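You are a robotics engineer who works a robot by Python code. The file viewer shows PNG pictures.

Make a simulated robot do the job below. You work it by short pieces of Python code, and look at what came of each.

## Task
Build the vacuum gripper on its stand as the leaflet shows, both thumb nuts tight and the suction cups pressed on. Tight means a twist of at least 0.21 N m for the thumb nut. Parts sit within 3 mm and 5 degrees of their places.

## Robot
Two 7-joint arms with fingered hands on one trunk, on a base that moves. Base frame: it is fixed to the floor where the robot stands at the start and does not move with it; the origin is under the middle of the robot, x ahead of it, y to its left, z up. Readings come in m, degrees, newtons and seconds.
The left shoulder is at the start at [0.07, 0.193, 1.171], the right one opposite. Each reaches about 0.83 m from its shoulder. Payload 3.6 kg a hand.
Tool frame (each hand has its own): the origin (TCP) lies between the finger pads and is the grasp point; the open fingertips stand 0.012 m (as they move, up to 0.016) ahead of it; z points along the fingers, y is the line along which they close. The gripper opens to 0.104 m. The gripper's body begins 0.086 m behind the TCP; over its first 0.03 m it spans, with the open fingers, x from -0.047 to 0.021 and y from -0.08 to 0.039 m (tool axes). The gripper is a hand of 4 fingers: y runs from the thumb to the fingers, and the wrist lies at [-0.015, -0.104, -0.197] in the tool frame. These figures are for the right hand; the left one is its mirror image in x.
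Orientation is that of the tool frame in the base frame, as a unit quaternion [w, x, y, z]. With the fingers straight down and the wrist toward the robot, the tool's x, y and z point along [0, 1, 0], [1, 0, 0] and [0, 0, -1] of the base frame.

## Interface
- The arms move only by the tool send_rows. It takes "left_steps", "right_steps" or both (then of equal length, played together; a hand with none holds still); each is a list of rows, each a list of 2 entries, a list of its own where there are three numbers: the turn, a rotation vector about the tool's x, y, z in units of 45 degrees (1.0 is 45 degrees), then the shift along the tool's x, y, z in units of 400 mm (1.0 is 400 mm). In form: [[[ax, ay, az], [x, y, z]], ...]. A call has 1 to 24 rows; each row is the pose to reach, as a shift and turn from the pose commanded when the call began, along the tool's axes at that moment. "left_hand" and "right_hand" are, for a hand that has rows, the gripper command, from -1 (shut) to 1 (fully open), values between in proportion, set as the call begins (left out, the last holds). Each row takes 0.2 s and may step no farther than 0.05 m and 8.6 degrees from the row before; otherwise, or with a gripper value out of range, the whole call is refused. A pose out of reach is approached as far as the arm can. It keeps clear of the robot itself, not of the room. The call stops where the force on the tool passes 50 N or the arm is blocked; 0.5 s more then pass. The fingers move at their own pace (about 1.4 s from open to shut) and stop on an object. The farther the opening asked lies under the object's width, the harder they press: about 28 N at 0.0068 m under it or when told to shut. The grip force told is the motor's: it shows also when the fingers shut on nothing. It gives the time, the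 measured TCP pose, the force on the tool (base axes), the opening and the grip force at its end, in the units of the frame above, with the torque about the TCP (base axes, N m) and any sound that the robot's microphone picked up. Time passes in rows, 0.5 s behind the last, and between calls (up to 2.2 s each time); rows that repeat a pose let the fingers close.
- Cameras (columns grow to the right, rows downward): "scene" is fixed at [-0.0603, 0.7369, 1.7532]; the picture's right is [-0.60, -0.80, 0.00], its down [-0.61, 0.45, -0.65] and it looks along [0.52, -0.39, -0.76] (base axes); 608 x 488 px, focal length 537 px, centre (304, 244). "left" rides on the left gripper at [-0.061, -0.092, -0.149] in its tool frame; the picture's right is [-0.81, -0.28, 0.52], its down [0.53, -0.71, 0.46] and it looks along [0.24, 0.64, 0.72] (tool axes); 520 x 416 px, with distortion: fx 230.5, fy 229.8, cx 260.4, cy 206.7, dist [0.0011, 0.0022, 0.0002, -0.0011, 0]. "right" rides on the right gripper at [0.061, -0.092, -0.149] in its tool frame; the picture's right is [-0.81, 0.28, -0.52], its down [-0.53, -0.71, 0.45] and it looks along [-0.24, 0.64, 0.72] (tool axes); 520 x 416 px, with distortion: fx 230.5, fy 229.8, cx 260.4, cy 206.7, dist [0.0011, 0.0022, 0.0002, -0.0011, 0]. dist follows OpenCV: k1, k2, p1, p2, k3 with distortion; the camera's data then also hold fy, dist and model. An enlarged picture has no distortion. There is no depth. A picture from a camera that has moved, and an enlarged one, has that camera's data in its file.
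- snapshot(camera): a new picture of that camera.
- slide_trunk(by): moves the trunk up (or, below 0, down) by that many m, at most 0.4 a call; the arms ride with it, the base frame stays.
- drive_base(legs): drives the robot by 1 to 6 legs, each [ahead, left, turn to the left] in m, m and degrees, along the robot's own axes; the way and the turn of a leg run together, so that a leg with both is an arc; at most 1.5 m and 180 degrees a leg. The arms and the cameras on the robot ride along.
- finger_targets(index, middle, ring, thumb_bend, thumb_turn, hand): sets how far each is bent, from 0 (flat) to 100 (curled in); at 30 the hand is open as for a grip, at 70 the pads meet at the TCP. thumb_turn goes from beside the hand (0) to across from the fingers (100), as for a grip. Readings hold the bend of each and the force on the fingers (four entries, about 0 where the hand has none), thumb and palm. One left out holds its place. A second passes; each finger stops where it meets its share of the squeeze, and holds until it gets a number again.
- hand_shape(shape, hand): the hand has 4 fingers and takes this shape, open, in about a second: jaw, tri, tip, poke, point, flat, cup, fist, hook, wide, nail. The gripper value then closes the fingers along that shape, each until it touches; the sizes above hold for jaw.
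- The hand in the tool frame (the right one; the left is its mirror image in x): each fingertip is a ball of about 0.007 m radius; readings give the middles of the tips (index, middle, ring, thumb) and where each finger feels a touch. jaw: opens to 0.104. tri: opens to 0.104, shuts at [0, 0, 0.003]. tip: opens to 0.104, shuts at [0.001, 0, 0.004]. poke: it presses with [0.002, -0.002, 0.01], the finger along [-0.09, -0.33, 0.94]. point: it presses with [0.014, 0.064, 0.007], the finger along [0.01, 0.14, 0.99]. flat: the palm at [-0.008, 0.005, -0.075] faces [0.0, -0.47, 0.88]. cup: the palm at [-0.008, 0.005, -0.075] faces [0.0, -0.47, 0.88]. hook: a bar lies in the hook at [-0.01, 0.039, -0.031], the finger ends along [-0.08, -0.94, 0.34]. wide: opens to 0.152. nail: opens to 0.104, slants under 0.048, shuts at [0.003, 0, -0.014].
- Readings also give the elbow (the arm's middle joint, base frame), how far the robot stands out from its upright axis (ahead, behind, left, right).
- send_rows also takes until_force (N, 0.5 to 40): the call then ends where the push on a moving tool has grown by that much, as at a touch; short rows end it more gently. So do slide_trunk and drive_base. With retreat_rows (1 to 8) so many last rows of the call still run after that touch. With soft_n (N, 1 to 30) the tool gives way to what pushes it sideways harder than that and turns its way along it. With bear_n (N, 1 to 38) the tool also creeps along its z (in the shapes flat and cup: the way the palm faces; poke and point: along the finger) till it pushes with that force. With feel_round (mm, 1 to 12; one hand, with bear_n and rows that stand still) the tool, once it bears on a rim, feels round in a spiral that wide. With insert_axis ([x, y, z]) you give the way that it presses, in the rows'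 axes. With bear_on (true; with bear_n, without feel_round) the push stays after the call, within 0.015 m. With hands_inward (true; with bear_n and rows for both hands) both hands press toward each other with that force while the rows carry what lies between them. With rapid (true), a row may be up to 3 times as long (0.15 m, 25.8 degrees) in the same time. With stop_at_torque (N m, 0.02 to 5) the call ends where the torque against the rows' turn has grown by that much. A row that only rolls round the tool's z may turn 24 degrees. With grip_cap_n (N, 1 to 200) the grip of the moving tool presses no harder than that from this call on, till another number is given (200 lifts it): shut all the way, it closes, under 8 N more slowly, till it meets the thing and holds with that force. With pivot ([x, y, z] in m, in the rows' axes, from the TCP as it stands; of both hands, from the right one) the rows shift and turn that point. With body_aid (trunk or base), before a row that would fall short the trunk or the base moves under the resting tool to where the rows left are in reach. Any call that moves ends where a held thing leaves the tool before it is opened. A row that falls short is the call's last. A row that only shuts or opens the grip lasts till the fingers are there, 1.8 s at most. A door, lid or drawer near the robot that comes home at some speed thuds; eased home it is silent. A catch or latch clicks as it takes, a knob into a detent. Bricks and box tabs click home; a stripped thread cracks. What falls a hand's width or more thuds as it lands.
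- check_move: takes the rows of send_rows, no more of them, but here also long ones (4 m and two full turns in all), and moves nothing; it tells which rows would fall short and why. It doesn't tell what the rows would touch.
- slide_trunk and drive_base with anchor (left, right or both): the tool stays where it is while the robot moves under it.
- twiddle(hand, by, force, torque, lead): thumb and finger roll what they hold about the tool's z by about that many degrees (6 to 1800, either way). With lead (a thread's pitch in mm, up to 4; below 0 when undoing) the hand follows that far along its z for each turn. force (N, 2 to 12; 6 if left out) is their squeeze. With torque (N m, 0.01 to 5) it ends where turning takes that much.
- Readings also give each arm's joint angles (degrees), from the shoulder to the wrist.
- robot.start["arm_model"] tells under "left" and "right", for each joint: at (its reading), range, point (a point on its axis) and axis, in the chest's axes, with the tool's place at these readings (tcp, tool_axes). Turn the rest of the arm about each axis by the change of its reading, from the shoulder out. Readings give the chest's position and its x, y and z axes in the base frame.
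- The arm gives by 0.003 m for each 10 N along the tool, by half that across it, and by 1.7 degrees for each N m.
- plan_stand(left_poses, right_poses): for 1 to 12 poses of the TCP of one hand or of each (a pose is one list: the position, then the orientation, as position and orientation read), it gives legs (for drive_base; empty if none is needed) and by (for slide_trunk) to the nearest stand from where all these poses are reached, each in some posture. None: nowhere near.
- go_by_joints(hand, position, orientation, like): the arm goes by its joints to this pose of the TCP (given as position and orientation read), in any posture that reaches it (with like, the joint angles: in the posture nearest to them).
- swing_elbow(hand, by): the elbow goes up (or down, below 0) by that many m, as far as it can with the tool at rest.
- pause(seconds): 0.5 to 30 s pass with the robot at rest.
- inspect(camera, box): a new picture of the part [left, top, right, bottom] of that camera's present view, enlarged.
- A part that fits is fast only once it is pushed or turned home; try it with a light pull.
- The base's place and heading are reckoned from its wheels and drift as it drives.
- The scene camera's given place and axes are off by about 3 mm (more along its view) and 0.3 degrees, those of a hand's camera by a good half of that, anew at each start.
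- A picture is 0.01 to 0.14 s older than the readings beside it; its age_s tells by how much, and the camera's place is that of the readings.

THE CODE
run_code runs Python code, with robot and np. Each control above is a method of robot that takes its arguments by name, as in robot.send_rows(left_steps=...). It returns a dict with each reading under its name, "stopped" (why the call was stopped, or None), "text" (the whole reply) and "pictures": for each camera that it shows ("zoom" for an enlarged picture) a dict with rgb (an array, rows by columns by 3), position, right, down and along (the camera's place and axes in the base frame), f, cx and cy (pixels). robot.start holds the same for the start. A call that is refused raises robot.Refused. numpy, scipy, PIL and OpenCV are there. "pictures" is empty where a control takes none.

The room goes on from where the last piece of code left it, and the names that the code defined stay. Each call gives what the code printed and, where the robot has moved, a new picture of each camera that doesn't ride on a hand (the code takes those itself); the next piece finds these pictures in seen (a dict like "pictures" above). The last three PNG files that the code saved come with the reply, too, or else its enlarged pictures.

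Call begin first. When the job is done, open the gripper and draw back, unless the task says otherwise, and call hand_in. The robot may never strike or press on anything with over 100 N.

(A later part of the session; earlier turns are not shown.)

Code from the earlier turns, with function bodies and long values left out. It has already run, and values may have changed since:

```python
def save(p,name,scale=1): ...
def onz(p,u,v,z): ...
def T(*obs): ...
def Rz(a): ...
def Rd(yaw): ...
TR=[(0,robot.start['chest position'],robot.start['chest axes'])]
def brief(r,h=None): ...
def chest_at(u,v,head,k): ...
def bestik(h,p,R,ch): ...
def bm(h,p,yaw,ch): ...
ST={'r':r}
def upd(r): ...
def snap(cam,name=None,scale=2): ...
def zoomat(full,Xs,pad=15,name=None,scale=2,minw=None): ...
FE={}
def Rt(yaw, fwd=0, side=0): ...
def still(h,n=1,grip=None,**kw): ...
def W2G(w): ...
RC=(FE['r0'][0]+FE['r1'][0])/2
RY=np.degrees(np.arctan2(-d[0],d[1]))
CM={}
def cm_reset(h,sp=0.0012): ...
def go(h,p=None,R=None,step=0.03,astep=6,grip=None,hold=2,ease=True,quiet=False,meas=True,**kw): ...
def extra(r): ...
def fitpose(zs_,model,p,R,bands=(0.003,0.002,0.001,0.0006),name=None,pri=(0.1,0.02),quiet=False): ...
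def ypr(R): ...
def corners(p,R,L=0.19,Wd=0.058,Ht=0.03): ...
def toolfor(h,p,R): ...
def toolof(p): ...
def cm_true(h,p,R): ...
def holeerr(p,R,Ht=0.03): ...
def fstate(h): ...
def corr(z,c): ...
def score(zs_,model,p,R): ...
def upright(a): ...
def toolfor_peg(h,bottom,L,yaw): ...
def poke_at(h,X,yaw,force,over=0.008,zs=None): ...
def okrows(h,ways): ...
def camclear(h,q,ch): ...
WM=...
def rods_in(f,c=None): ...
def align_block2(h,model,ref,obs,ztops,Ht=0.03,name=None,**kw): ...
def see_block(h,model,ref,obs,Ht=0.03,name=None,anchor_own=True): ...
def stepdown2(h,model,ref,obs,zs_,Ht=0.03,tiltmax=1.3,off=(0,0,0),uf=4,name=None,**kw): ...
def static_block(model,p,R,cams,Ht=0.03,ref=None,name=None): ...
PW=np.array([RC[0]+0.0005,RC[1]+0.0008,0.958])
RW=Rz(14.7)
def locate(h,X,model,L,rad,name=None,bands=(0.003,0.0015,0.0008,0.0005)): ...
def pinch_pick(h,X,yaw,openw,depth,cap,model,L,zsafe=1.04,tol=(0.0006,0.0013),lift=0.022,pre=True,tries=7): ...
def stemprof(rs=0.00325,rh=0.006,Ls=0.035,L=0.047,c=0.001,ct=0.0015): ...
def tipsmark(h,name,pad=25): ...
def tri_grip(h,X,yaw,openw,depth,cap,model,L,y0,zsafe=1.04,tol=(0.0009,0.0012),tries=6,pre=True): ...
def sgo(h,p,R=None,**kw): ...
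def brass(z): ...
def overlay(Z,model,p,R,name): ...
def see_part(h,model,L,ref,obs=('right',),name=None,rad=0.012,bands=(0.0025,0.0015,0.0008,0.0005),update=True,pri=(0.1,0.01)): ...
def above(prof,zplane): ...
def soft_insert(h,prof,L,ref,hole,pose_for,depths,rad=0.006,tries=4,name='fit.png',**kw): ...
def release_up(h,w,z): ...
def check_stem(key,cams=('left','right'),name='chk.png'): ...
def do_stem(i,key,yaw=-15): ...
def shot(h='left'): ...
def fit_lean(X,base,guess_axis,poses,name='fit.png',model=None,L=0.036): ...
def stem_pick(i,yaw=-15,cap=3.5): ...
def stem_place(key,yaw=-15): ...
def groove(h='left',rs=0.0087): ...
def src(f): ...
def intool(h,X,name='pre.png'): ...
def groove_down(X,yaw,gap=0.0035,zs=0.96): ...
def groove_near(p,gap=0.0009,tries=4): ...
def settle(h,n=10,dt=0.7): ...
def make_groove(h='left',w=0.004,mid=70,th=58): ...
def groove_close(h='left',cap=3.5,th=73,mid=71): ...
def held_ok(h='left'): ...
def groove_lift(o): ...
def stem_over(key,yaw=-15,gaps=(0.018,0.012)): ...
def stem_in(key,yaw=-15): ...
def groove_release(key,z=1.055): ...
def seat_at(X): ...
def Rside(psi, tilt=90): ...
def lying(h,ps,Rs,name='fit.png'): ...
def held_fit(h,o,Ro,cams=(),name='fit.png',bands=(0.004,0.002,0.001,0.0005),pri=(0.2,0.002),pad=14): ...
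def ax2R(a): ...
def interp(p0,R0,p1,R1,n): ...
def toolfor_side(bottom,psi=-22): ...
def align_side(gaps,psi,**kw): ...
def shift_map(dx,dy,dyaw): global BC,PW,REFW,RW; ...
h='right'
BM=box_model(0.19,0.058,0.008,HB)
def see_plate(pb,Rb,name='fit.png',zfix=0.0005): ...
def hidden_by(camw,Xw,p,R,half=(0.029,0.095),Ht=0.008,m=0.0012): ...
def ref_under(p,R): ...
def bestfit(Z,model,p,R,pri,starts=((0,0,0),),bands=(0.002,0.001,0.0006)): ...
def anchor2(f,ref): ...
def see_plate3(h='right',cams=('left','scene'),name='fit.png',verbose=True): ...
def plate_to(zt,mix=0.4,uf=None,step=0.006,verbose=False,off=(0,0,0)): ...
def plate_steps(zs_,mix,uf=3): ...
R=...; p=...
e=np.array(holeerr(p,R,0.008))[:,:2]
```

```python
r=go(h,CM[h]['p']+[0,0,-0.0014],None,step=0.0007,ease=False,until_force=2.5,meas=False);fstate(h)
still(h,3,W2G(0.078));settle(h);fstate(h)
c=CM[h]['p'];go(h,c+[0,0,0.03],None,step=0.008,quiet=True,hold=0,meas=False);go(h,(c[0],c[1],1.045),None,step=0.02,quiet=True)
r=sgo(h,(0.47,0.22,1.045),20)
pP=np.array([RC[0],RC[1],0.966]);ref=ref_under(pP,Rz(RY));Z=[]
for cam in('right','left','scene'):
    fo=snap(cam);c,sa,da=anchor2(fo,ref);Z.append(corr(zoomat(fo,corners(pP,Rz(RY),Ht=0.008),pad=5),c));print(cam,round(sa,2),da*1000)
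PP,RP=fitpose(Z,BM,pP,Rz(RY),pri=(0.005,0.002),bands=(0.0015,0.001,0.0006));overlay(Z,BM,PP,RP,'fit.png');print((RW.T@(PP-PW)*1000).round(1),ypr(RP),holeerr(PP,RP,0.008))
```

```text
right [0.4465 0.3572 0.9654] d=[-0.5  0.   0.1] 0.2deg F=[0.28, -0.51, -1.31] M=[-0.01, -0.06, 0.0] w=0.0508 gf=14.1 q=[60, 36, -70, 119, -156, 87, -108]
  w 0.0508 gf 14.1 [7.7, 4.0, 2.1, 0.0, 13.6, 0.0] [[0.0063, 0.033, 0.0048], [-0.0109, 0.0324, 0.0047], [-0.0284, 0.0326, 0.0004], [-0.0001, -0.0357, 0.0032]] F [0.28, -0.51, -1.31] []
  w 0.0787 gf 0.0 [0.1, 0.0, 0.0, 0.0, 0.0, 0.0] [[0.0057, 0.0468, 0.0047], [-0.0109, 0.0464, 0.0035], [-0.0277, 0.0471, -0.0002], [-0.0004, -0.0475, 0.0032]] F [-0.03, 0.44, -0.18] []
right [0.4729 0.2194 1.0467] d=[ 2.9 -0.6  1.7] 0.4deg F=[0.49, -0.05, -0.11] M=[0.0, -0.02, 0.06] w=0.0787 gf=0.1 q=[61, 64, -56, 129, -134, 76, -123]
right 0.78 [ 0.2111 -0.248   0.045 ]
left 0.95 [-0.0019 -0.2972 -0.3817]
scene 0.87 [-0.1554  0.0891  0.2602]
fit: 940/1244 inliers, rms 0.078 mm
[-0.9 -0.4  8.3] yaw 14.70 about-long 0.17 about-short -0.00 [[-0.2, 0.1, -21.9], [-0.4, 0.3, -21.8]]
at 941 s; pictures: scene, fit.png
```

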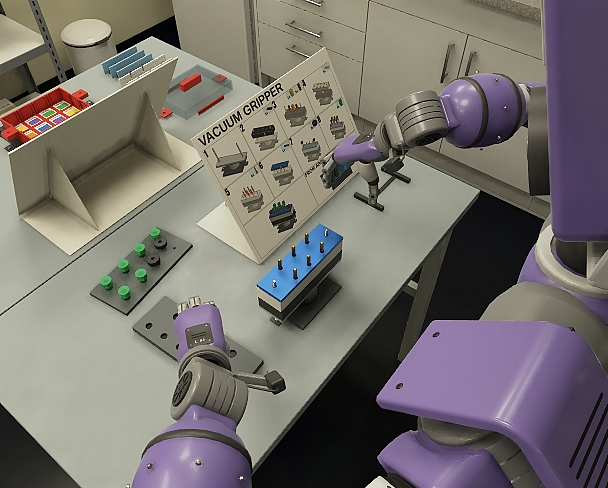

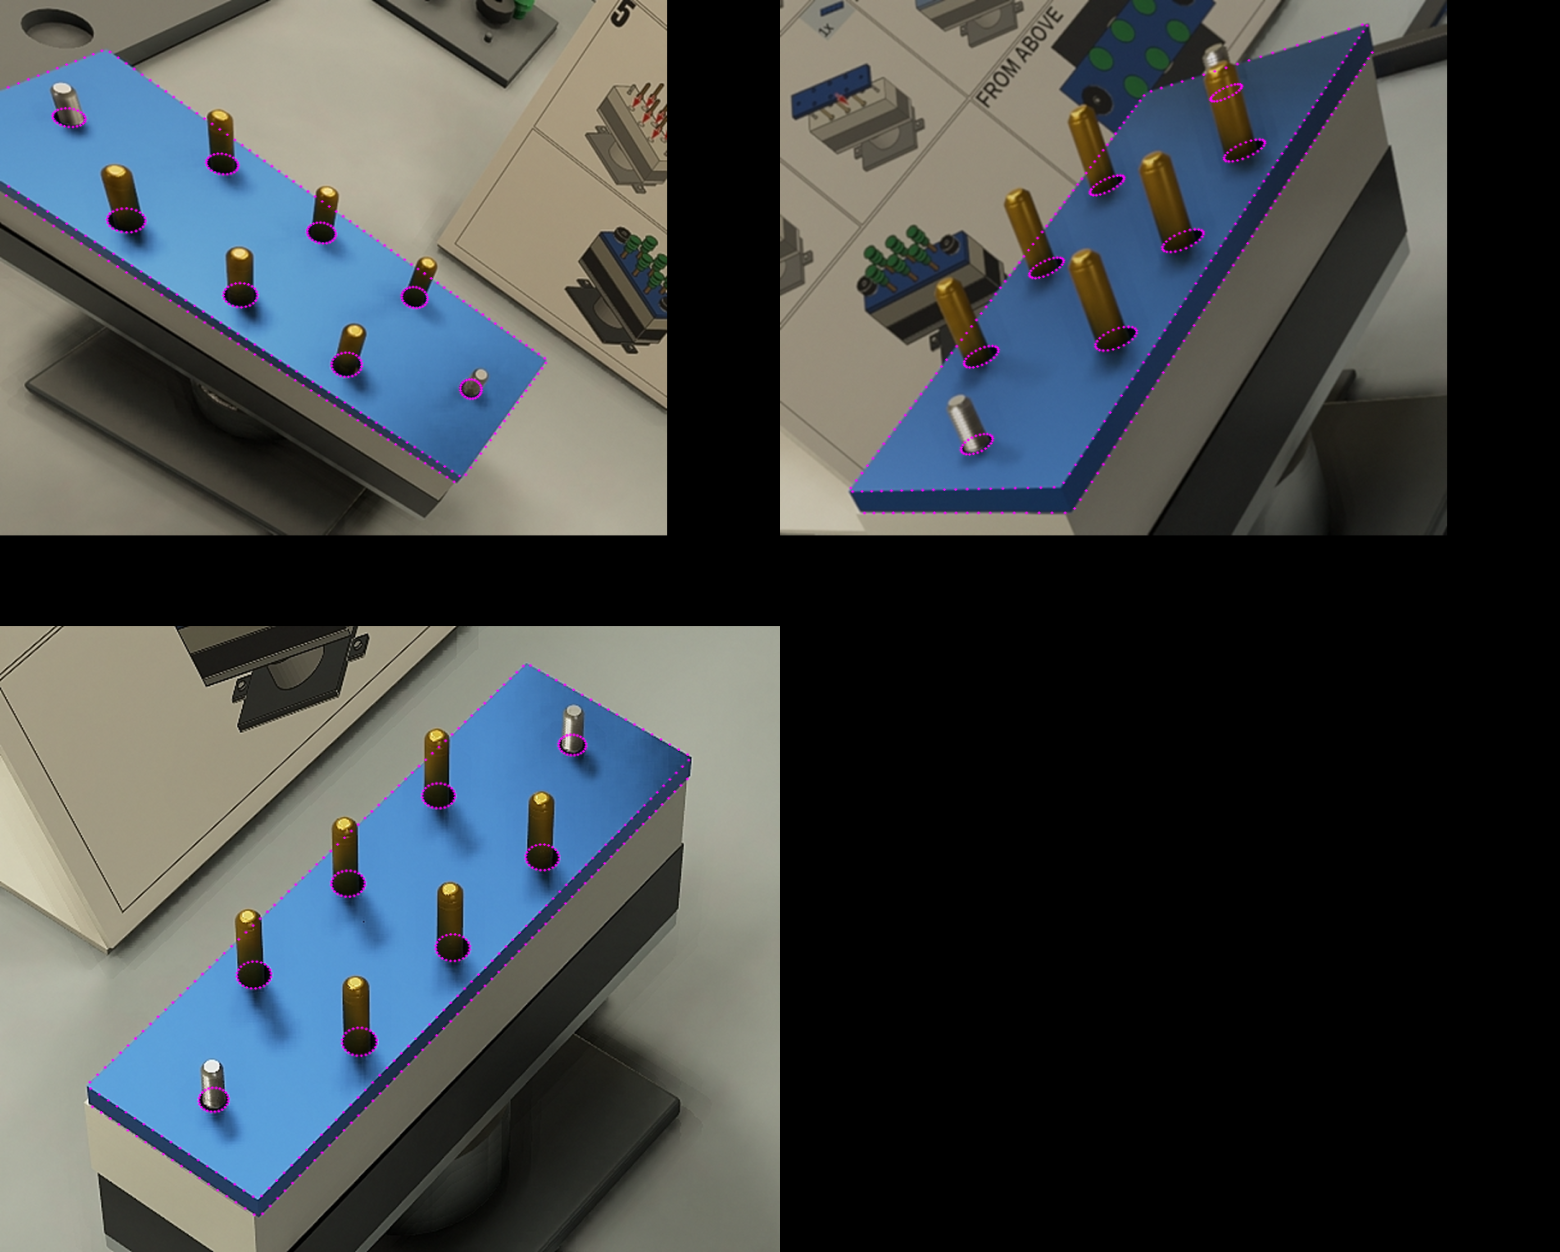

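```python
print([(k,np.round(t[1],3)) for k,t in enumerate(TR)] if isinstance(TR,list) else {k:np.round(t[1],3) for k,t in TR.items()});print(extra(ST['r']),[l for l in ST['r']['text'].split('\n') if l.startswith(('trunk','robot x','stands'))])
pts={'n1':(0.73,0.527,0.87),'c0':(0.75,0.522,0.88),'c3':(0.692,0.66,0.88),'c0up':(0.74,0.53,0.96),'r0':(*FE['r0'][0][:2],0.975),'r1':(*FE['r1'][0][:2],0.975),'r1up':(*FE['r1'][0][:2],1.05),'s':(0.418,0.389,1.05),'s2':(0.438,0.311,1.05)}
for (u_,v_,hd,k) in [(0.17,0.30,15,0),(0.17,0.30,15,1),(0.17,0.30,15,2),(0.17,0.24,15,0),(0.17,0.36,15,0),(0.17,0.36,5,1),(0.17,0.30,5,1)]:
    ch=chest_at(u_,v_,hd,k);print((u_,v_,hd,k))
    for y_ in (-30,-10,15): print('   ',y_,[n+':'+bm('left',p_,y_,ch) for n,p_ in pts.items()])
```

```text
[(0, array([0.052, 0.   , 1.181])), (1, array([ 0.033, -0.   ,  1.246])), (2, array([-0.005, -0.   ,  1.307]))]
["right joints allow a turn about the tool's z of: [310.0, -30.0]"] ['trunk travel left (down, up): [-0.52, 0.016]', 'robot x, y, heading: [0.0108, 0.3123, 14.4]', 'stands out: [0.493, 0.26, 0.559, 0.536]']
(0.17, 0.3, 15, 0)
    -30 ['n1:39j2', 'c0:34j2', 'c3:55j2', 'c0up:39j2', 'r0:23j4', 'r1:1j4', 'r1up:4j4', 's:4j4', 's2:15j4']
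    -10 ['n1:40j2', 'c0:36j2', 'c3:58j2', 'c0up:40j2', 'r0:24j2', 'r1:--', 'r1up:2j4', 's:4j4', 's2:16j4']
    15 ['n1:36j2', 'c0:32j2', 'c3:53j6', 'c0up:36j2', 'r0:14j2', 'r1:3j4', 'r1up:5j4', 's:8j4', 's2:22j2']
(0.17, 0.3, 15, 1)
    -30 ['n1:29j2', 'c0:--', 'c3:38j4', 'c0up:33j2', 'r0:27j4', 'r1:7j4', 'r1up:5j4', 's:5j4', 's2:16j4']
    -10 ['n1:33j2', 'c0:27j2', 'c3:52j2', 'c0up:36j2', 'r0:26j2', 'r1:4j4', 'r1up:3j4', 's:4j4', 's2:17j4']
    15 ['n1:30j2', 'c0:24j2', 'c3:50j2', 'c0up:32j2', 'r0:14j2', 'r1:7j4', 'r1up:5j4', 's:8j4', 's2:20j2']
(0.17, 0.3, 15, 2)
    -30 ['n1:--', 'c0:--', 'c3:--', 'c0up:--', 'r0:33j2', 'r1:18j4', 'r1up:13j4', 's:13j4', 's2:23j4']
    -10 ['n1:--', 'c0:--', 'c3:--', 'c0up:--', 'r0:28j2', 'r1:16j4', 'r1up:11j4', 's:12j4', 's2:23j4']
    15 ['n1:--', 'c0:--', 'c3:20j4', 'c0up:--', 'r0:19j2', 'r1:18j4', 'r1up:13j4', 's:15j4', 's2:22j2']
(0.17, 0.24, 15, 0)
    -30 ['n1:47j2', 'c0:42j2', 'c3:53j4', 'c0up:47j2', 'r0:13j4', 'r1:--', 'r1up:0j4', 's:--', 's2:7j4']
    -10 ['n1:49j2', 'c0:45j2', 'c3:64j2', 'c0up:49j2', 'r0:13j4', 'r1:--', 'r1up:--', 's:--', 's2:7j4']
    15 ['n1:45j2', 'c0:41j2', 'c3:57j6', 'c0up:45j6', 'r0:18j4', 'r1:--', 'r1up:--', 's:--', 's2:11j4']
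(0.17, 0.36, 15, 0)
    -30 ['n1:30j2', 'c0:22j2', 'c3:49j2', 'c0up:30j2', 'r0:20j2', 'r1:8j4', 'r1up:10j4', 's:13j4', 's2:26j4']
    -10 ['n1:31j2', 'c0:25j2', 'c3:51j2', 'c0up:31j2', 'r0:14j2', 'r1:8j4', 'r1up:10j4', 's:13j4', 's2:20j2']
    15 ['n1:26j2', 'c0:20j2', 'c3:48j2', 'c0up:26j2', 'r0:5j2', 'r1:12j4', 'r1up:14j4', 's:19j4', 's2:12j2']
(0.17, 0.36, 5, 1)
    -30 ['n1:41j2', 'c0:33j4', 'c3:57j4', 'c0up:44j2', 'r0:31j4', 'r1:6j4', 'r1up:4j4', 's:6j4', 's2:20j4']
    -10 ['n1:42j2', 'c0:37j2', 'c3:62j2', 'c0up:44j2', 'r0:25j2', 'r1:5j4', 'r1up:4j4', 's:7j4', 's2:22j4']
    15 ['n1:37j2', 'c0:32j2', 'c3:56j6', 'c0up:39j2', 'r0:14j2', 'r1:10j4', 'r1up:8j4', 's:13j4', 's2:19j2']
(0.17, 0.3, 5, 1)
    -30 ['n1:50j2', 'c0:43j4', 'c3:56j4', 'c0up:53j2', 'r0:20j4', 'r1:--', 'r1up:--', 's:--', 's2:9j4']
    -10 ['n1:51j2', 'c0:47j2', 'c3:67j4', 'c0up:54j2', 'r0:21j4', 'r1:--', 'r1up:--', 's:--', 's2:10j4']
    15 ['n1:47j2', 'c0:43j2', 'c3:60j6', 'c0up:48j6', 'r0:22j2', 'r1:0j4', 'r1up:--', 's:2j4', 's2:17j4']
at 941 s; pictures: none, as the robot has not moved
```

```python
import time
t0=time.time();res=[]
tests=[((0.75,0.522,0.88),-10),((0.692,0.66,0.88),-10),((0.74,0.53,0.96),-10),((*FE['r0'][0][:2],0.975),-15),((*FE['r1'][0][:2],0.975),-15),((0.418,0.389,1.05),-15),((0.473,0.32,1.05),-15)]
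for u_ in (0.09,0.12,0.145,0.17):
  for v_ in (0.30,0.36,0.42):
    for hd in (5,15,25):
      for k in (0,1):
        ch=chest_at(u_,v_,hd,k);ms=[]
        for p_,y_ in tests:
            b=bestik('left',p_,Rd(y_),ch);ms.append(-1 if b is None else int(b[2].min()))
            if ms[-1]<5: break
        res.append((min(ms),u_,v_,hd,k,ms))
res.sort(reverse=True)
for r_ in res[:14]: print(r_)
print(time.time()-t0)
```

```text
(14, 0.17, 0.42, 5, 1, [22, 54, 33, 16, 14, 17, 23])
(13, 0.145, 0.42, 5, 0, [27, 56, 33, 17, 13, 19, 25])
(11, 0.145, 0.36, 15, 0, [14, 46, 24, 16, 11, 16, 24])
(10, 0.17, 0.42, 5, 0, [33, 60, 38, 15, 10, 16, 23])
(9, 0.145, 0.36, 5, 1, [25, 56, 39, 28, 9, 9, 29])
(8, 0.12, 0.36, 5, 0, [32, 59, 39, 29, 8, 12, 31])
(7, 0.17, 0.36, 15, 0, [25, 51, 30, 15, 7, 12, 23])
(7, 0.17, 0.3, 25, 0, [14, 40, 21, 16, 7, 10, 24])
(7, 0.09, 0.3, 5, 0, [14, 45, 36, 27, 7, 9, 26])
(5, 0.17, 0.42, 15, 0, [8, 43, 18, 5, 17, 23, 13])
(5, 0.17, 0.36, 5, 1, [37, 62, 44, 26, 5, 6, 25])
(4, 0.17, 0.3, 15, 1, [26, 51, 35, 27, 4])
(4, 0.145, 0.36, 5, 0, [39, 63, 44, 27, 4])
(4, 0.145, 0.3, 15, 0, [29, 53, 35, 26, 4])
18.941859483718872
at 941 s; pictures: none, as the robot has not moved
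```

```python
sgo('right',(0.44,0.10,1.02),Rt(48,22));sgo('left',(0.42,0.60,1.06),-15)
r=upd(robot.drive_base(legs=[[0.05,0,0]]));cm_reset('left');cm_reset('right');brief(r);print(r['chest position'])
def mk_refp():
    global REFP
    Rrel=RP.T@RW;trel=RP.T@(PW-PP)
    def m(camp):
        a,b=BM(camp);cw=PP+RP@camp;Pt,Tn=WM(RW.T@(cw-PW));ok=(Pt[:,2]<-0.002)
        return np.vstack([a,Pt[ok]@Rrel.T+trel]),np.vstack([b,Tn[ok]@Rrel.T])
    REFP=(m,PP,RP,0.038)
PP=np.array([PP[0],PP[1],0.9661]);RP=Rz(14.7);mk_refp()
sgo('right',(0.49,0.11,1.02),Rt(48,22));sgo('left',(0.46,0.45,1.06),-15,hold=3)
for cam in ('left','right','scene'):
    z=zoomat(snap(cam),corners(PP,RP,Ht=0.038),pad=8);a,b=fitpose([z],REFP[0],PP,RP,bands=(0.005,0.003,0.002,0.001,0.0006),pri=(0.005,0.003),name=cam+'.png');print(cam,(a-PP)*1000,ypr(b))
```

```text
right [0.441  0.1013 1.0203] d=[1.  1.3 0.3] 0.4deg F=[-0.06, -0.29, 0.0] M=[0.01, -0.01, -0.02] w=0.0787 gf=0.1 q=[38, 102, -65, 123, -143, -6, -141]
left [0.4192 0.6006 1.0594] d=[-0.8  0.6 -0.6] 0.3deg F=[0.0, -0.13, -0.28] M=[-0.02, 0.02, -0.05] w=0.0712 gf=0.1 q=[78, 59, -70, 115, 63, -60, 26]
t=945.9 stopped=None
 left: p=[0.466, 0.6141, 1.0594] yaw=-15.0 tilt=0.4 F=[0.5, 0.5, 0.4] M=[0.01, -0.01, -0.01] w=0.0712 gf=0.1 q=[78.0, 59.9, -70.3, 115.2, 63.8, -60.8, 26.6]
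 right: p=[0.4865, 0.1143, 1.0219] yaw=48.1 tilt=22.0 F=[-0.2, 0.1, 0.6] M=[0.02, -0.02, 0.0] w=0.0787 gf=0.1 q=[38.4, 102.2, -65.0, 123.2, -143.5, -7.0, -141.3]
[0.0561, 0.3263, 1.3025]
right [0.4916 0.109  1.0179] d=[ 1.6 -1.  -2.1] 0.1deg F=[-0.31, -0.49, 0.19] M=[-0.01, 0.01, 0.01] w=0.0787 gf=0.0 q=[36, 102, -63, 121, -144, -8, -140]
left [0.4589 0.4484 1.0598] d=[-1.1 -1.6 -0.2] 0.2deg F=[0.0, -0.07, -0.04] M=[0.04, -0.01, -0.01] w=0.0712 gf=0.0 q=[79, 36, -74, 122, 47, -78, 52]
fit: 366/495 inliers, rms 0.084 mm
left [ 0.2221 -1.7618 -1.1086] yaw 14.74 about-long 0.44 about-short 0.06
fit: 444/536 inliers, rms 0.072 mm
right [-1.2384  0.1122 -0.0457] yaw 14.67 about-long 0.04 about-short -0.06
fit: 498/545 inliers, rms 0.057 mm
scene [ 0.1136 -0.066  -0.0587] yaw 14.66 about-long 0.10 about-short 0.02
at 949 s; pictures: scene, left.png, right.png, scene.png
```

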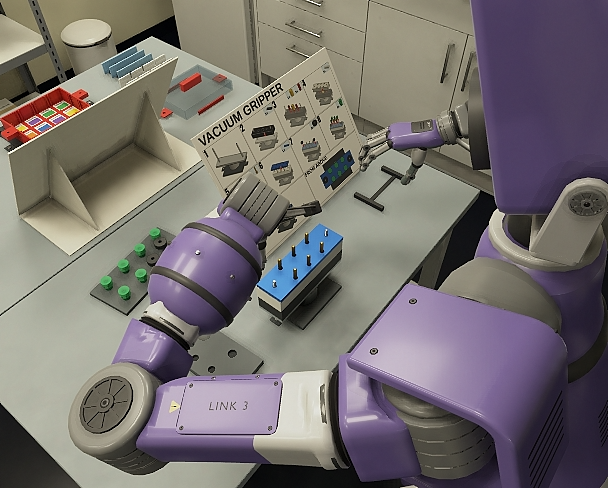

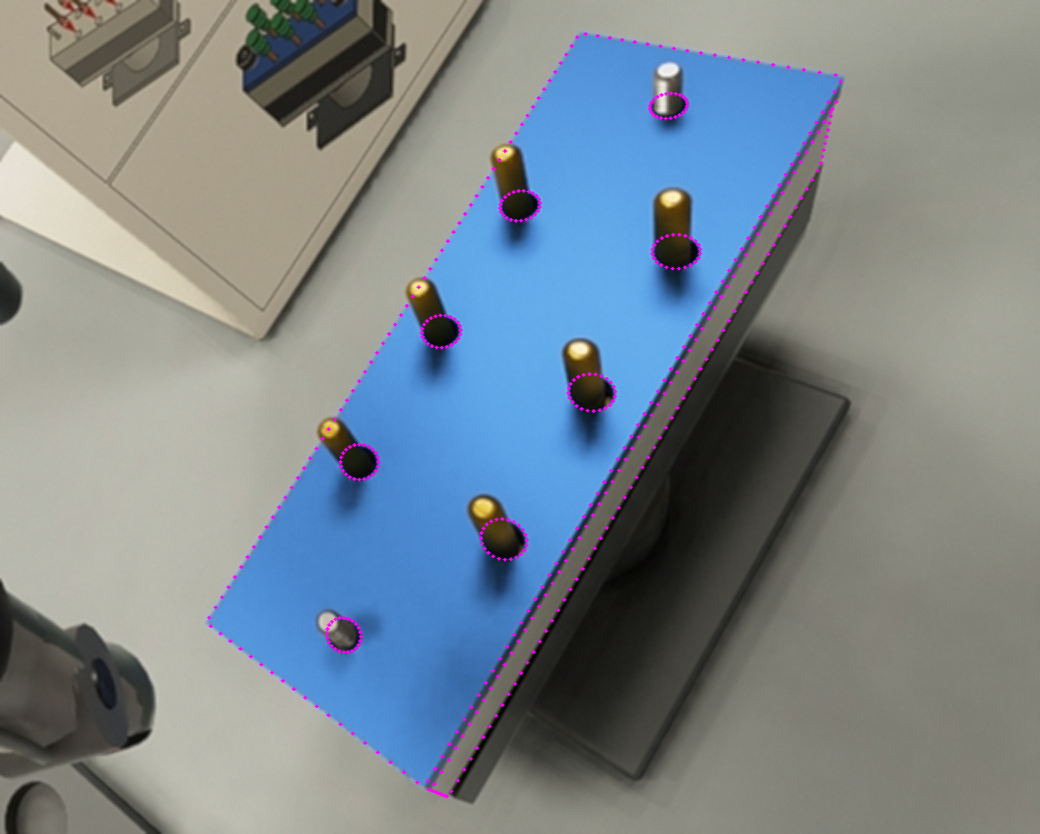

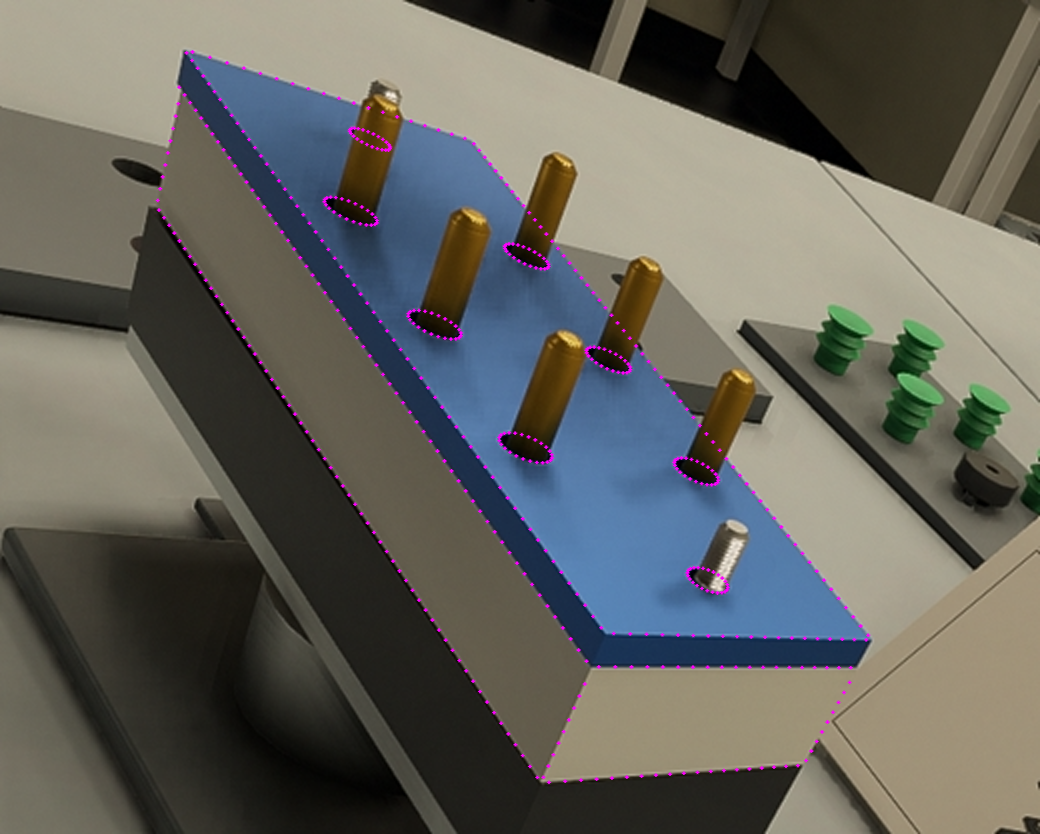

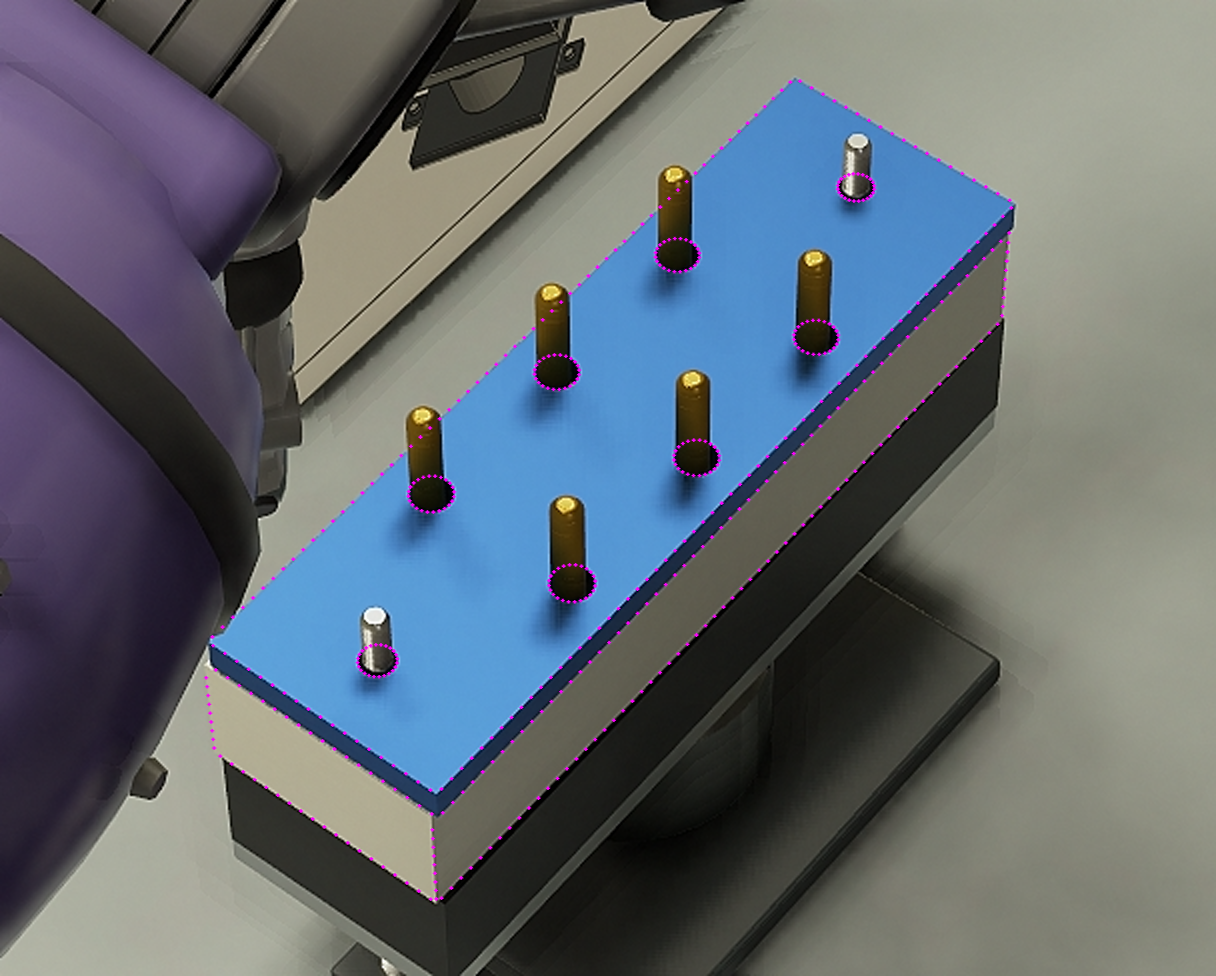

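```python
h='left';sgo(h,(0.54,0.60,1.09),-15,quiet=True)
r=upd(robot.slide_trunk(by=-0.10));cm_reset('left');cm_reset('right');brief(r);print(r['chest position'])
N1=np.array([0.73,0.527,0.872]);N2=np.array([0.697,0.560,0.872]);ZN=[]
for p_,R_ in [((0.70,0.61,0.95),Rd(-10)),((0.70,0.66,0.94),Rt(-45,10))]:
    r=sgo(h,p_,R_,hold=3);f=snap(h);ZN.append(zoomat(f,[N1,N2],pad=32))
save(ZN[0],'a.png',2);save(ZN[1],'b.png',2)
```

```text
t=952.9 stopped=None
 left: p=[0.5412, 0.6011, 0.9911] yaw=-15.0 tilt=0.1 F=[-0.3, -0.5, -0.2] M=[0.02, -0.01, -0.01] w=0.0712 gf=0.1 q=[80.1, 43.8, -41.8, 111.6, 58.3, -82.7, 20.0]
 right: p=[0.4912, 0.1101, 0.9196] yaw=47.9 tilt=21.9 F=[-0.3, -0.7, -0.5] M=[0.02, 0.01, -0.06] w=0.0787 gf=0.0 q=[55.0, 111.1, -72.4, 129.3, -126.2, -13.7, -160.2]
[0.1063, 0.3395, 1.1968]
left [0.7009 0.61   0.949 ] d=[ 0.9  0.  -1. ] 0.3deg F=[0.11, -0.34, -0.41] M=[0.02, -0.02, 0.01] w=0.0712 gf=0.0 q=[91, 20, -47, 64, 50, -69, 4]
left [0.6999 0.6601 0.9395] d=[-0.1  0.1 -0.5] 0.2deg F=[-0.17, 0.02, -0.23] M=[0.0, -0.01, 0.03] w=0.0712 gf=0.0 q=[97, 17, -35, 30, 80, -71, -63]
at 958 s; pictures: scene, a.png, b.png
```

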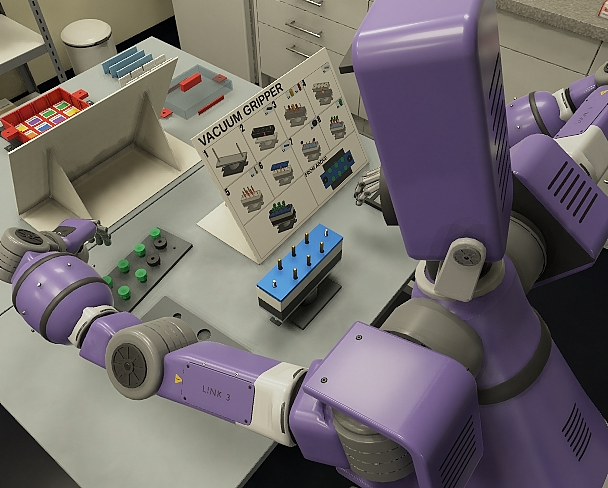

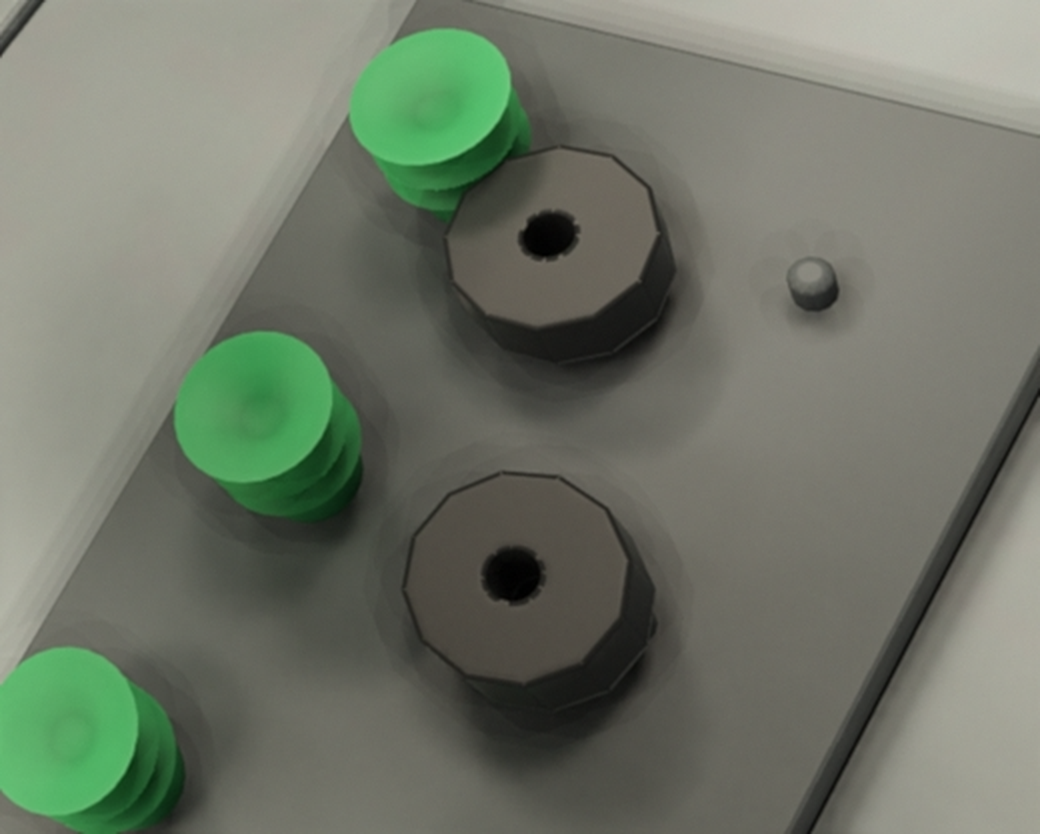

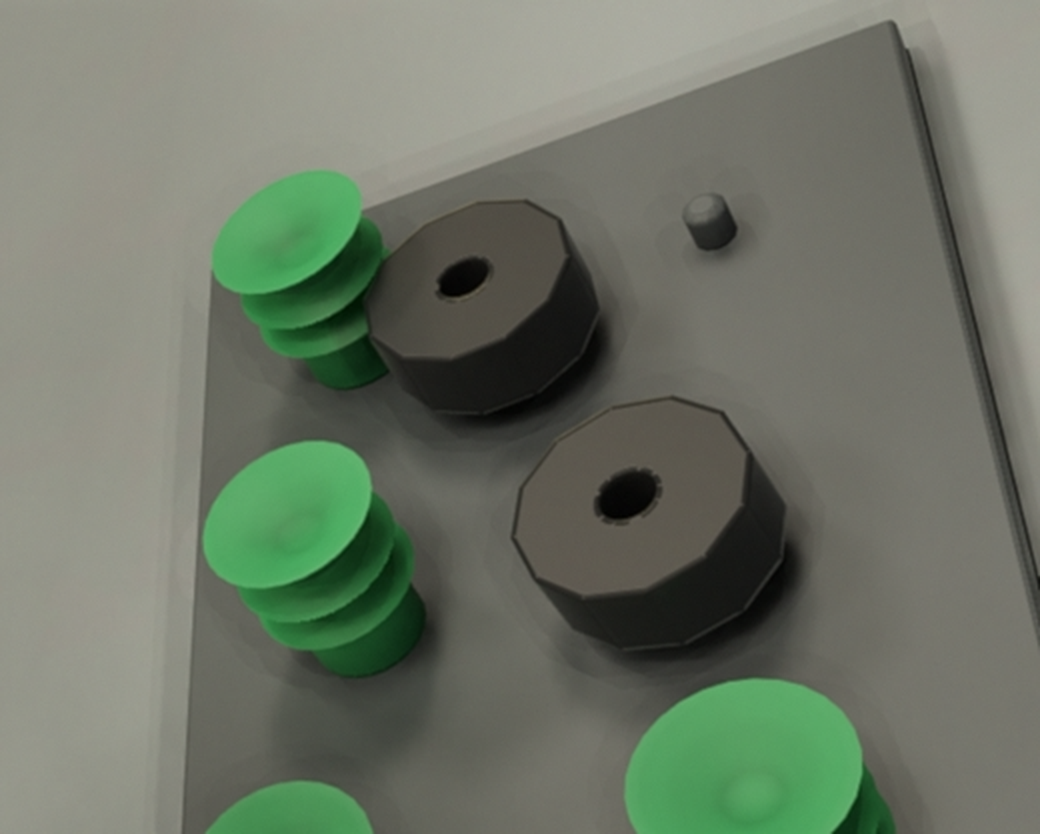

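```python
n1,e1=T((ZN[0],549,235),(ZN[1],464,278));n2,e2=T((ZN[0],513,575),(ZN[1],628,495));pg,e3=T((ZN[0],811,272),(ZN[1],706,207));print(n1,e1,n2,e2,pg,e3)
for k,a,b in [('c0',(431,97),(288,232)),('c1',(254,407),(288,514))]: print(k,T((ZN[0],*a),(ZN[1],*b)),FE[k][0])
vs=[(445,239),(464,190),(508,157),(561,145),(612,153),(650,185),(661,234),(641,283),(593,318),(537,329),(486,316),(453,283)]
V1=np.array([onz(ZN[0],u/2,v/2,n1[2]) for u,v in vs]);print(V1.mean(0),np.linalg.norm(V1-V1.mean(0),axis=1).round(4),np.degrees(np.arctan2(*(V1-V1.mean(0))[:,[1,0]].T)).round(0))
fr=snap('right');zoomat(fr,[n1,n2],pad=10,name='a.png');fs=snap('scene');zoomat(fs,[n1,n2],pad=10,name='b.png')
```

```text
[0.7275 0.5247 0.8755] [1.07, 1.07] [0.6943 0.5584 0.8762] [1.0, 1.0] [0.7059 0.5043 0.8643] [1.2, 1.2]
c0 (array([0.7506, 0.5228, 0.884 ]), [1.14, 1.14]) [0.7518 0.5219 0.8831]
c1 (array([0.7303, 0.5689, 0.8845]), [1.1, 1.1]) [0.7318 0.568  0.883 ]
[0.7286 0.5249 0.8755] [0.0137 0.014  0.014  0.0138 0.014  0.0138 0.0137 0.0139 0.0138 0.0138 0.0138 0.0137] [  45.   13.  -18.  -47.  -75. -105. -137. -167.  162.  133.  104.   75.]
at 958 s; pictures: a.png, b.png
```

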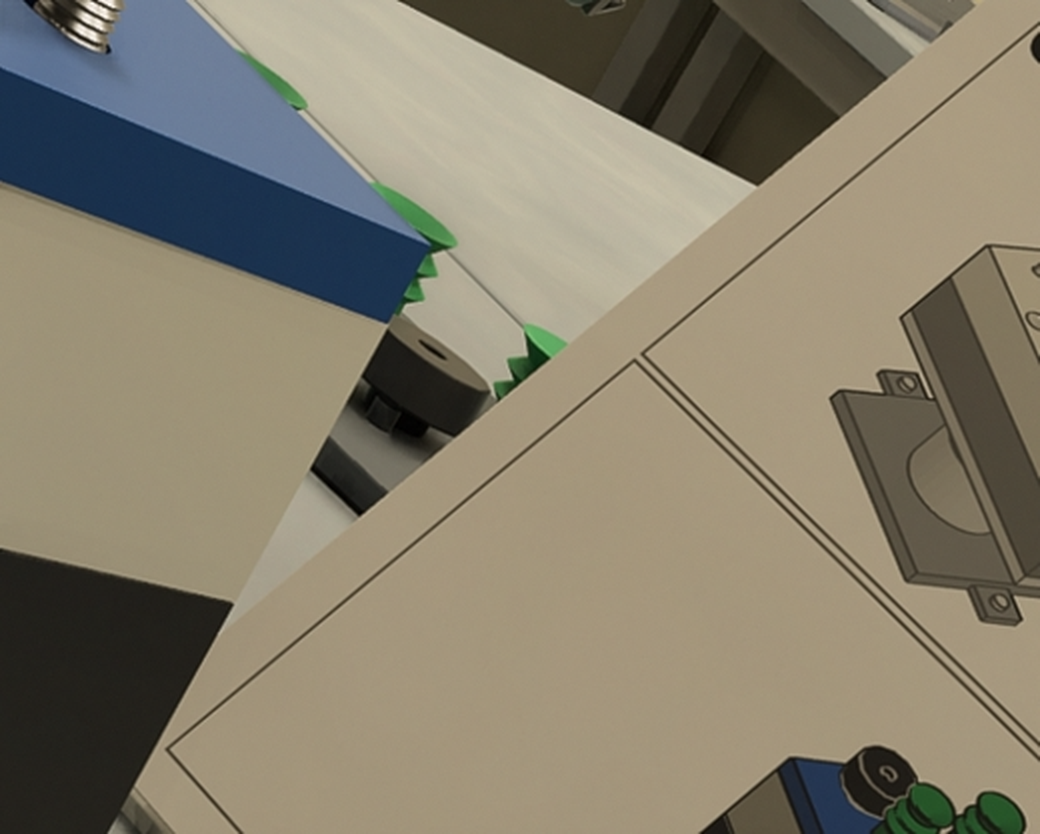

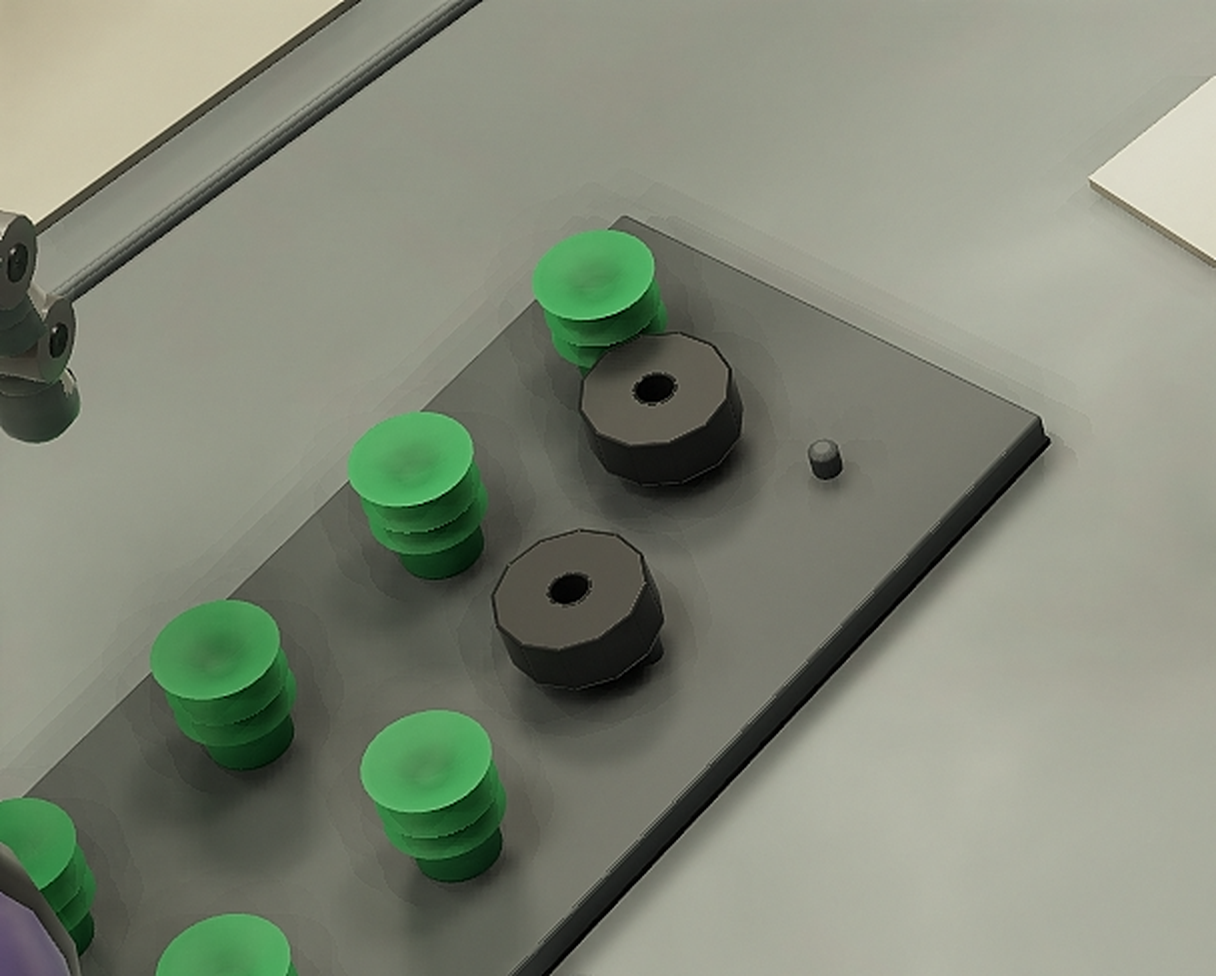

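```python
def nut_model(Rn=0.014,Hn=0.011,rh=0.0038,boss=None):
    an=np.radians(np.arange(12)*30+15);Vx=np.c_[Rn*np.cos(an),Rn*np.sin(an),0*an]
    def pts(camp):
        Pt=[];Tn=[]
        def seg(a,b,n=4):
            for s in np.linspace(0.15,0.85,n): Pt.append(a+s*(b-a));Tn.append((b-a)/np.linalg.norm(b-a))
        vis=[((Vx[i]+Vx[(i+1)%12])/2)[:2]@(camp[:2]-((Vx[i]+Vx[(i+1)%12])/2)[:2])>0 for i in range(12)];d=np.array([0,0,Hn])
        for i in range(12):
            a,b=Vx[i],Vx[(i+1)%12]
            if camp[2]>0 or vis[i]: seg(a,b)
            if vis[i]: seg(a-d,b-d)
            if vis[i]!=vis[i-1]: seg(a,a-d,5)
        if camp[2]>0 and rh:
            for t in np.linspace(0,2*np.pi,20,endpoint=False): Pt.append(np.array([rh*np.cos(t),rh*np.sin(t),0]));Tn.append(np.array([-np.sin(t),np.cos(t),0]))
        return np.array(Pt),np.array(Tn)
    return pts
zs_=zoomat(fs,[n1,n2],pad=10)
for nm,n_ in(('n1',n1),('n2',n2)):
  for z in ZN+[zs_]:
    best=None
    for Hn in (0.010,0.011,0.012,0.013):
      for y0 in (0,10,20):
        m=nut_model(0.014,Hn,0.0036);a,b=fitpose([z],m,n_,Rz(y0),bands=(0.002,0.001,0.0005),pri=(0.1,np.array([0.003,0.003,0.0005])),quiet=True);sc=score([z],m,a,b)
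        if best is None or sc>best[0]: best=(sc,Hn,a,b)
    print(nm,z['cam'],round(best[0],2),best[1],best[2],ypr(best[3]),best[3][:,2].round(3))
    overlay([z],nut_model(0.014,best[1],0.0036),best[2],best[3],f'{nm}{z["cam"]}.png') if z is ZN[1] else None
```

```text
n1 left 0.56 0.013 [0.7345 0.5229 0.865 ] yaw -1.89 about-long -0.29 about-short -0.84 [-0.005  0.015  1.   ]
n1 left 0.5 0.01 [0.7277 0.5234 0.8736] yaw 27.22 about-long 1.48 about-short 0.66 [0.028 0.002 1.   ]
n1 scene 0.45 0.012 [0.7585 0.5155 0.8406] yaw -1.78 about-long 0.73 about-short -0.60 [0.013 0.01  1.   ]
n2 left 0.69 0.01 [0.696  0.5587 0.8753] yaw 10.16 about-long 5.79 about-short -2.69 [0.091 0.064 0.994]
n2 left 0.51 0.012 [0.6969 0.5541 0.8703] yaw 11.26 about-long 3.27 about-short -2.05 [0.049 0.046 0.998]
n2 scene 0.57 0.011 [0.6987 0.5568 0.8708] yaw 10.50 about-long 4.26 about-short -2.54 [0.065 0.057 0.996]
at 958 s; pictures: n1left.png, n2left.png
```

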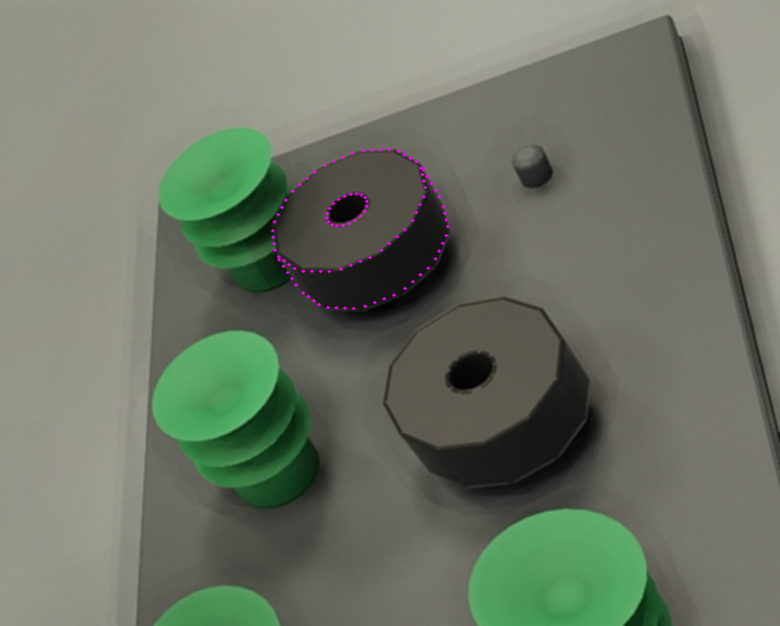

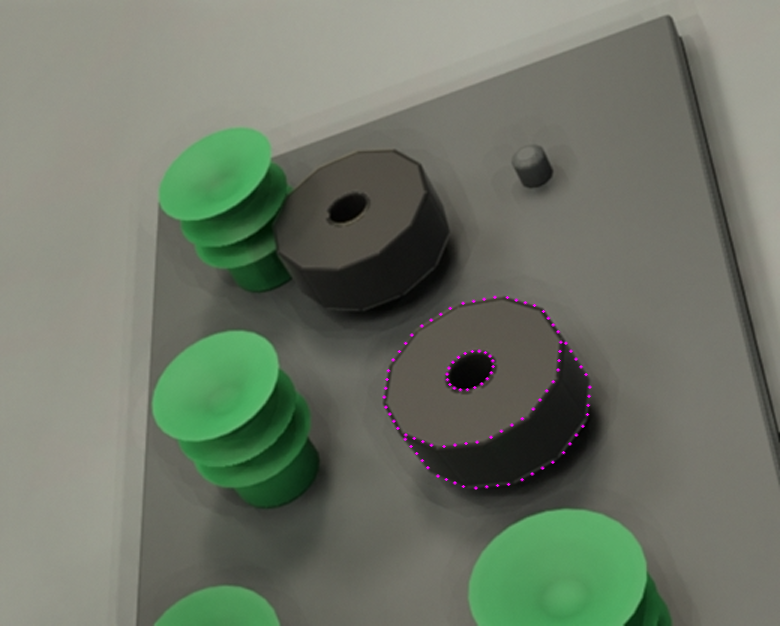

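```python
NM=nut_model(0.014,0.011,0.0036)
def see_nut(h,p,R,name='fit.png',pri=(0.05,np.array([0.003,0.003,0.0002])),bands=(0.003,0.0015,0.0008,0.0005),pad=30):
    f=snap(h);z=zoomat(f,[p,p-[0,0,0.011]],pad=pad)
    a,b,sc=bestfit([z],NM,p,R,pri,bands=bands);overlay([z],NM,a,b,name);pt,Rt_=toolof(f)
    print('  nut',a,ypr(b),'axis',b[:,2].round(3),'in tool',(Rt_.T@(a-pt)*1000).round(1),(Rt_.T@b[:,2]).round(3),round(sc,2));return a,b,pt,Rt_,sc
sgo(h,(0.68,0.57,0.95),-19.5,quiet=True)
upd(robot.hand_shape(shape='tip',hand=h));still(h,2,W2G(0.036),grip_cap_n=20);settle(h);fstate(h)
pn=np.array([0.696,0.558,0.8745]);Rn_=upright(np.array([0.07,0.057,0.996])).T@Rz(10.5)
Rg=upright(Rn_[:,2]).T@Rd(-19.5)
r=sgo(h,pn+Rn_[:,2]*0.045,Rg,hold=3);pn,Rn_,pt,Rt_,sc=see_nut(h,pn,Rn_,name='a.png')
r=sgo(h,pn+Rn_[:,2]*0.026,Rg,hold=3,step=0.01);pn,Rn_,pt,Rt_,sc=see_nut(h,pn,Rn_);snap(h,'b.png')
```

```text
w 0.0324 gf 0.0 [0.1, 0.0, 0.1, 0.1, 0.0, 0.0] [[-0.0002, 0.0256, 0.004], [0.0088, -0.0041, -0.0467], [0.0247, -0.007, -0.0551], [-0.0002, -0.0257, 0.0026]] F [0.41, 0.06, 0.14] []
left [0.6986 0.5595 0.9177] d=[-0.5 -1.1 -1.6] 0.2deg F=[0.25, 0.15, 0.06] M=[0.01, -0.01, 0.0] w=0.0324 gf=0.1 q=[91, 15, -48, 56, 58, -68, -5]
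  nut [0.6954 0.5574 0.8731] yaw 10.44 about-long 5.21 about-short -2.37 axis [0.082 0.057 0.995] in tool [ 1.9  0.5 45.5] [ 0.     0.013 -1.   ] 0.53
left [0.6971 0.5585 0.8984] d=[-0.4 -0.4 -0.6] 0.2deg F=[0.07, -0.32, -0.06] M=[0.03, 0.01, 0.0] w=0.0324 gf=0.0 q=[89, 14, -48, 55, 57, -66, -6]
  nut [0.696  0.5579 0.8739] yaw 10.33 about-long 5.34 about-short -2.98 axis [0.082 0.068 0.994] in tool [ 1.  -0.4 25.3] [ 0.011  0.011 -1.   ] 0.49
at 965 s; pictures: scene, a.png, fit.png, b.png
```

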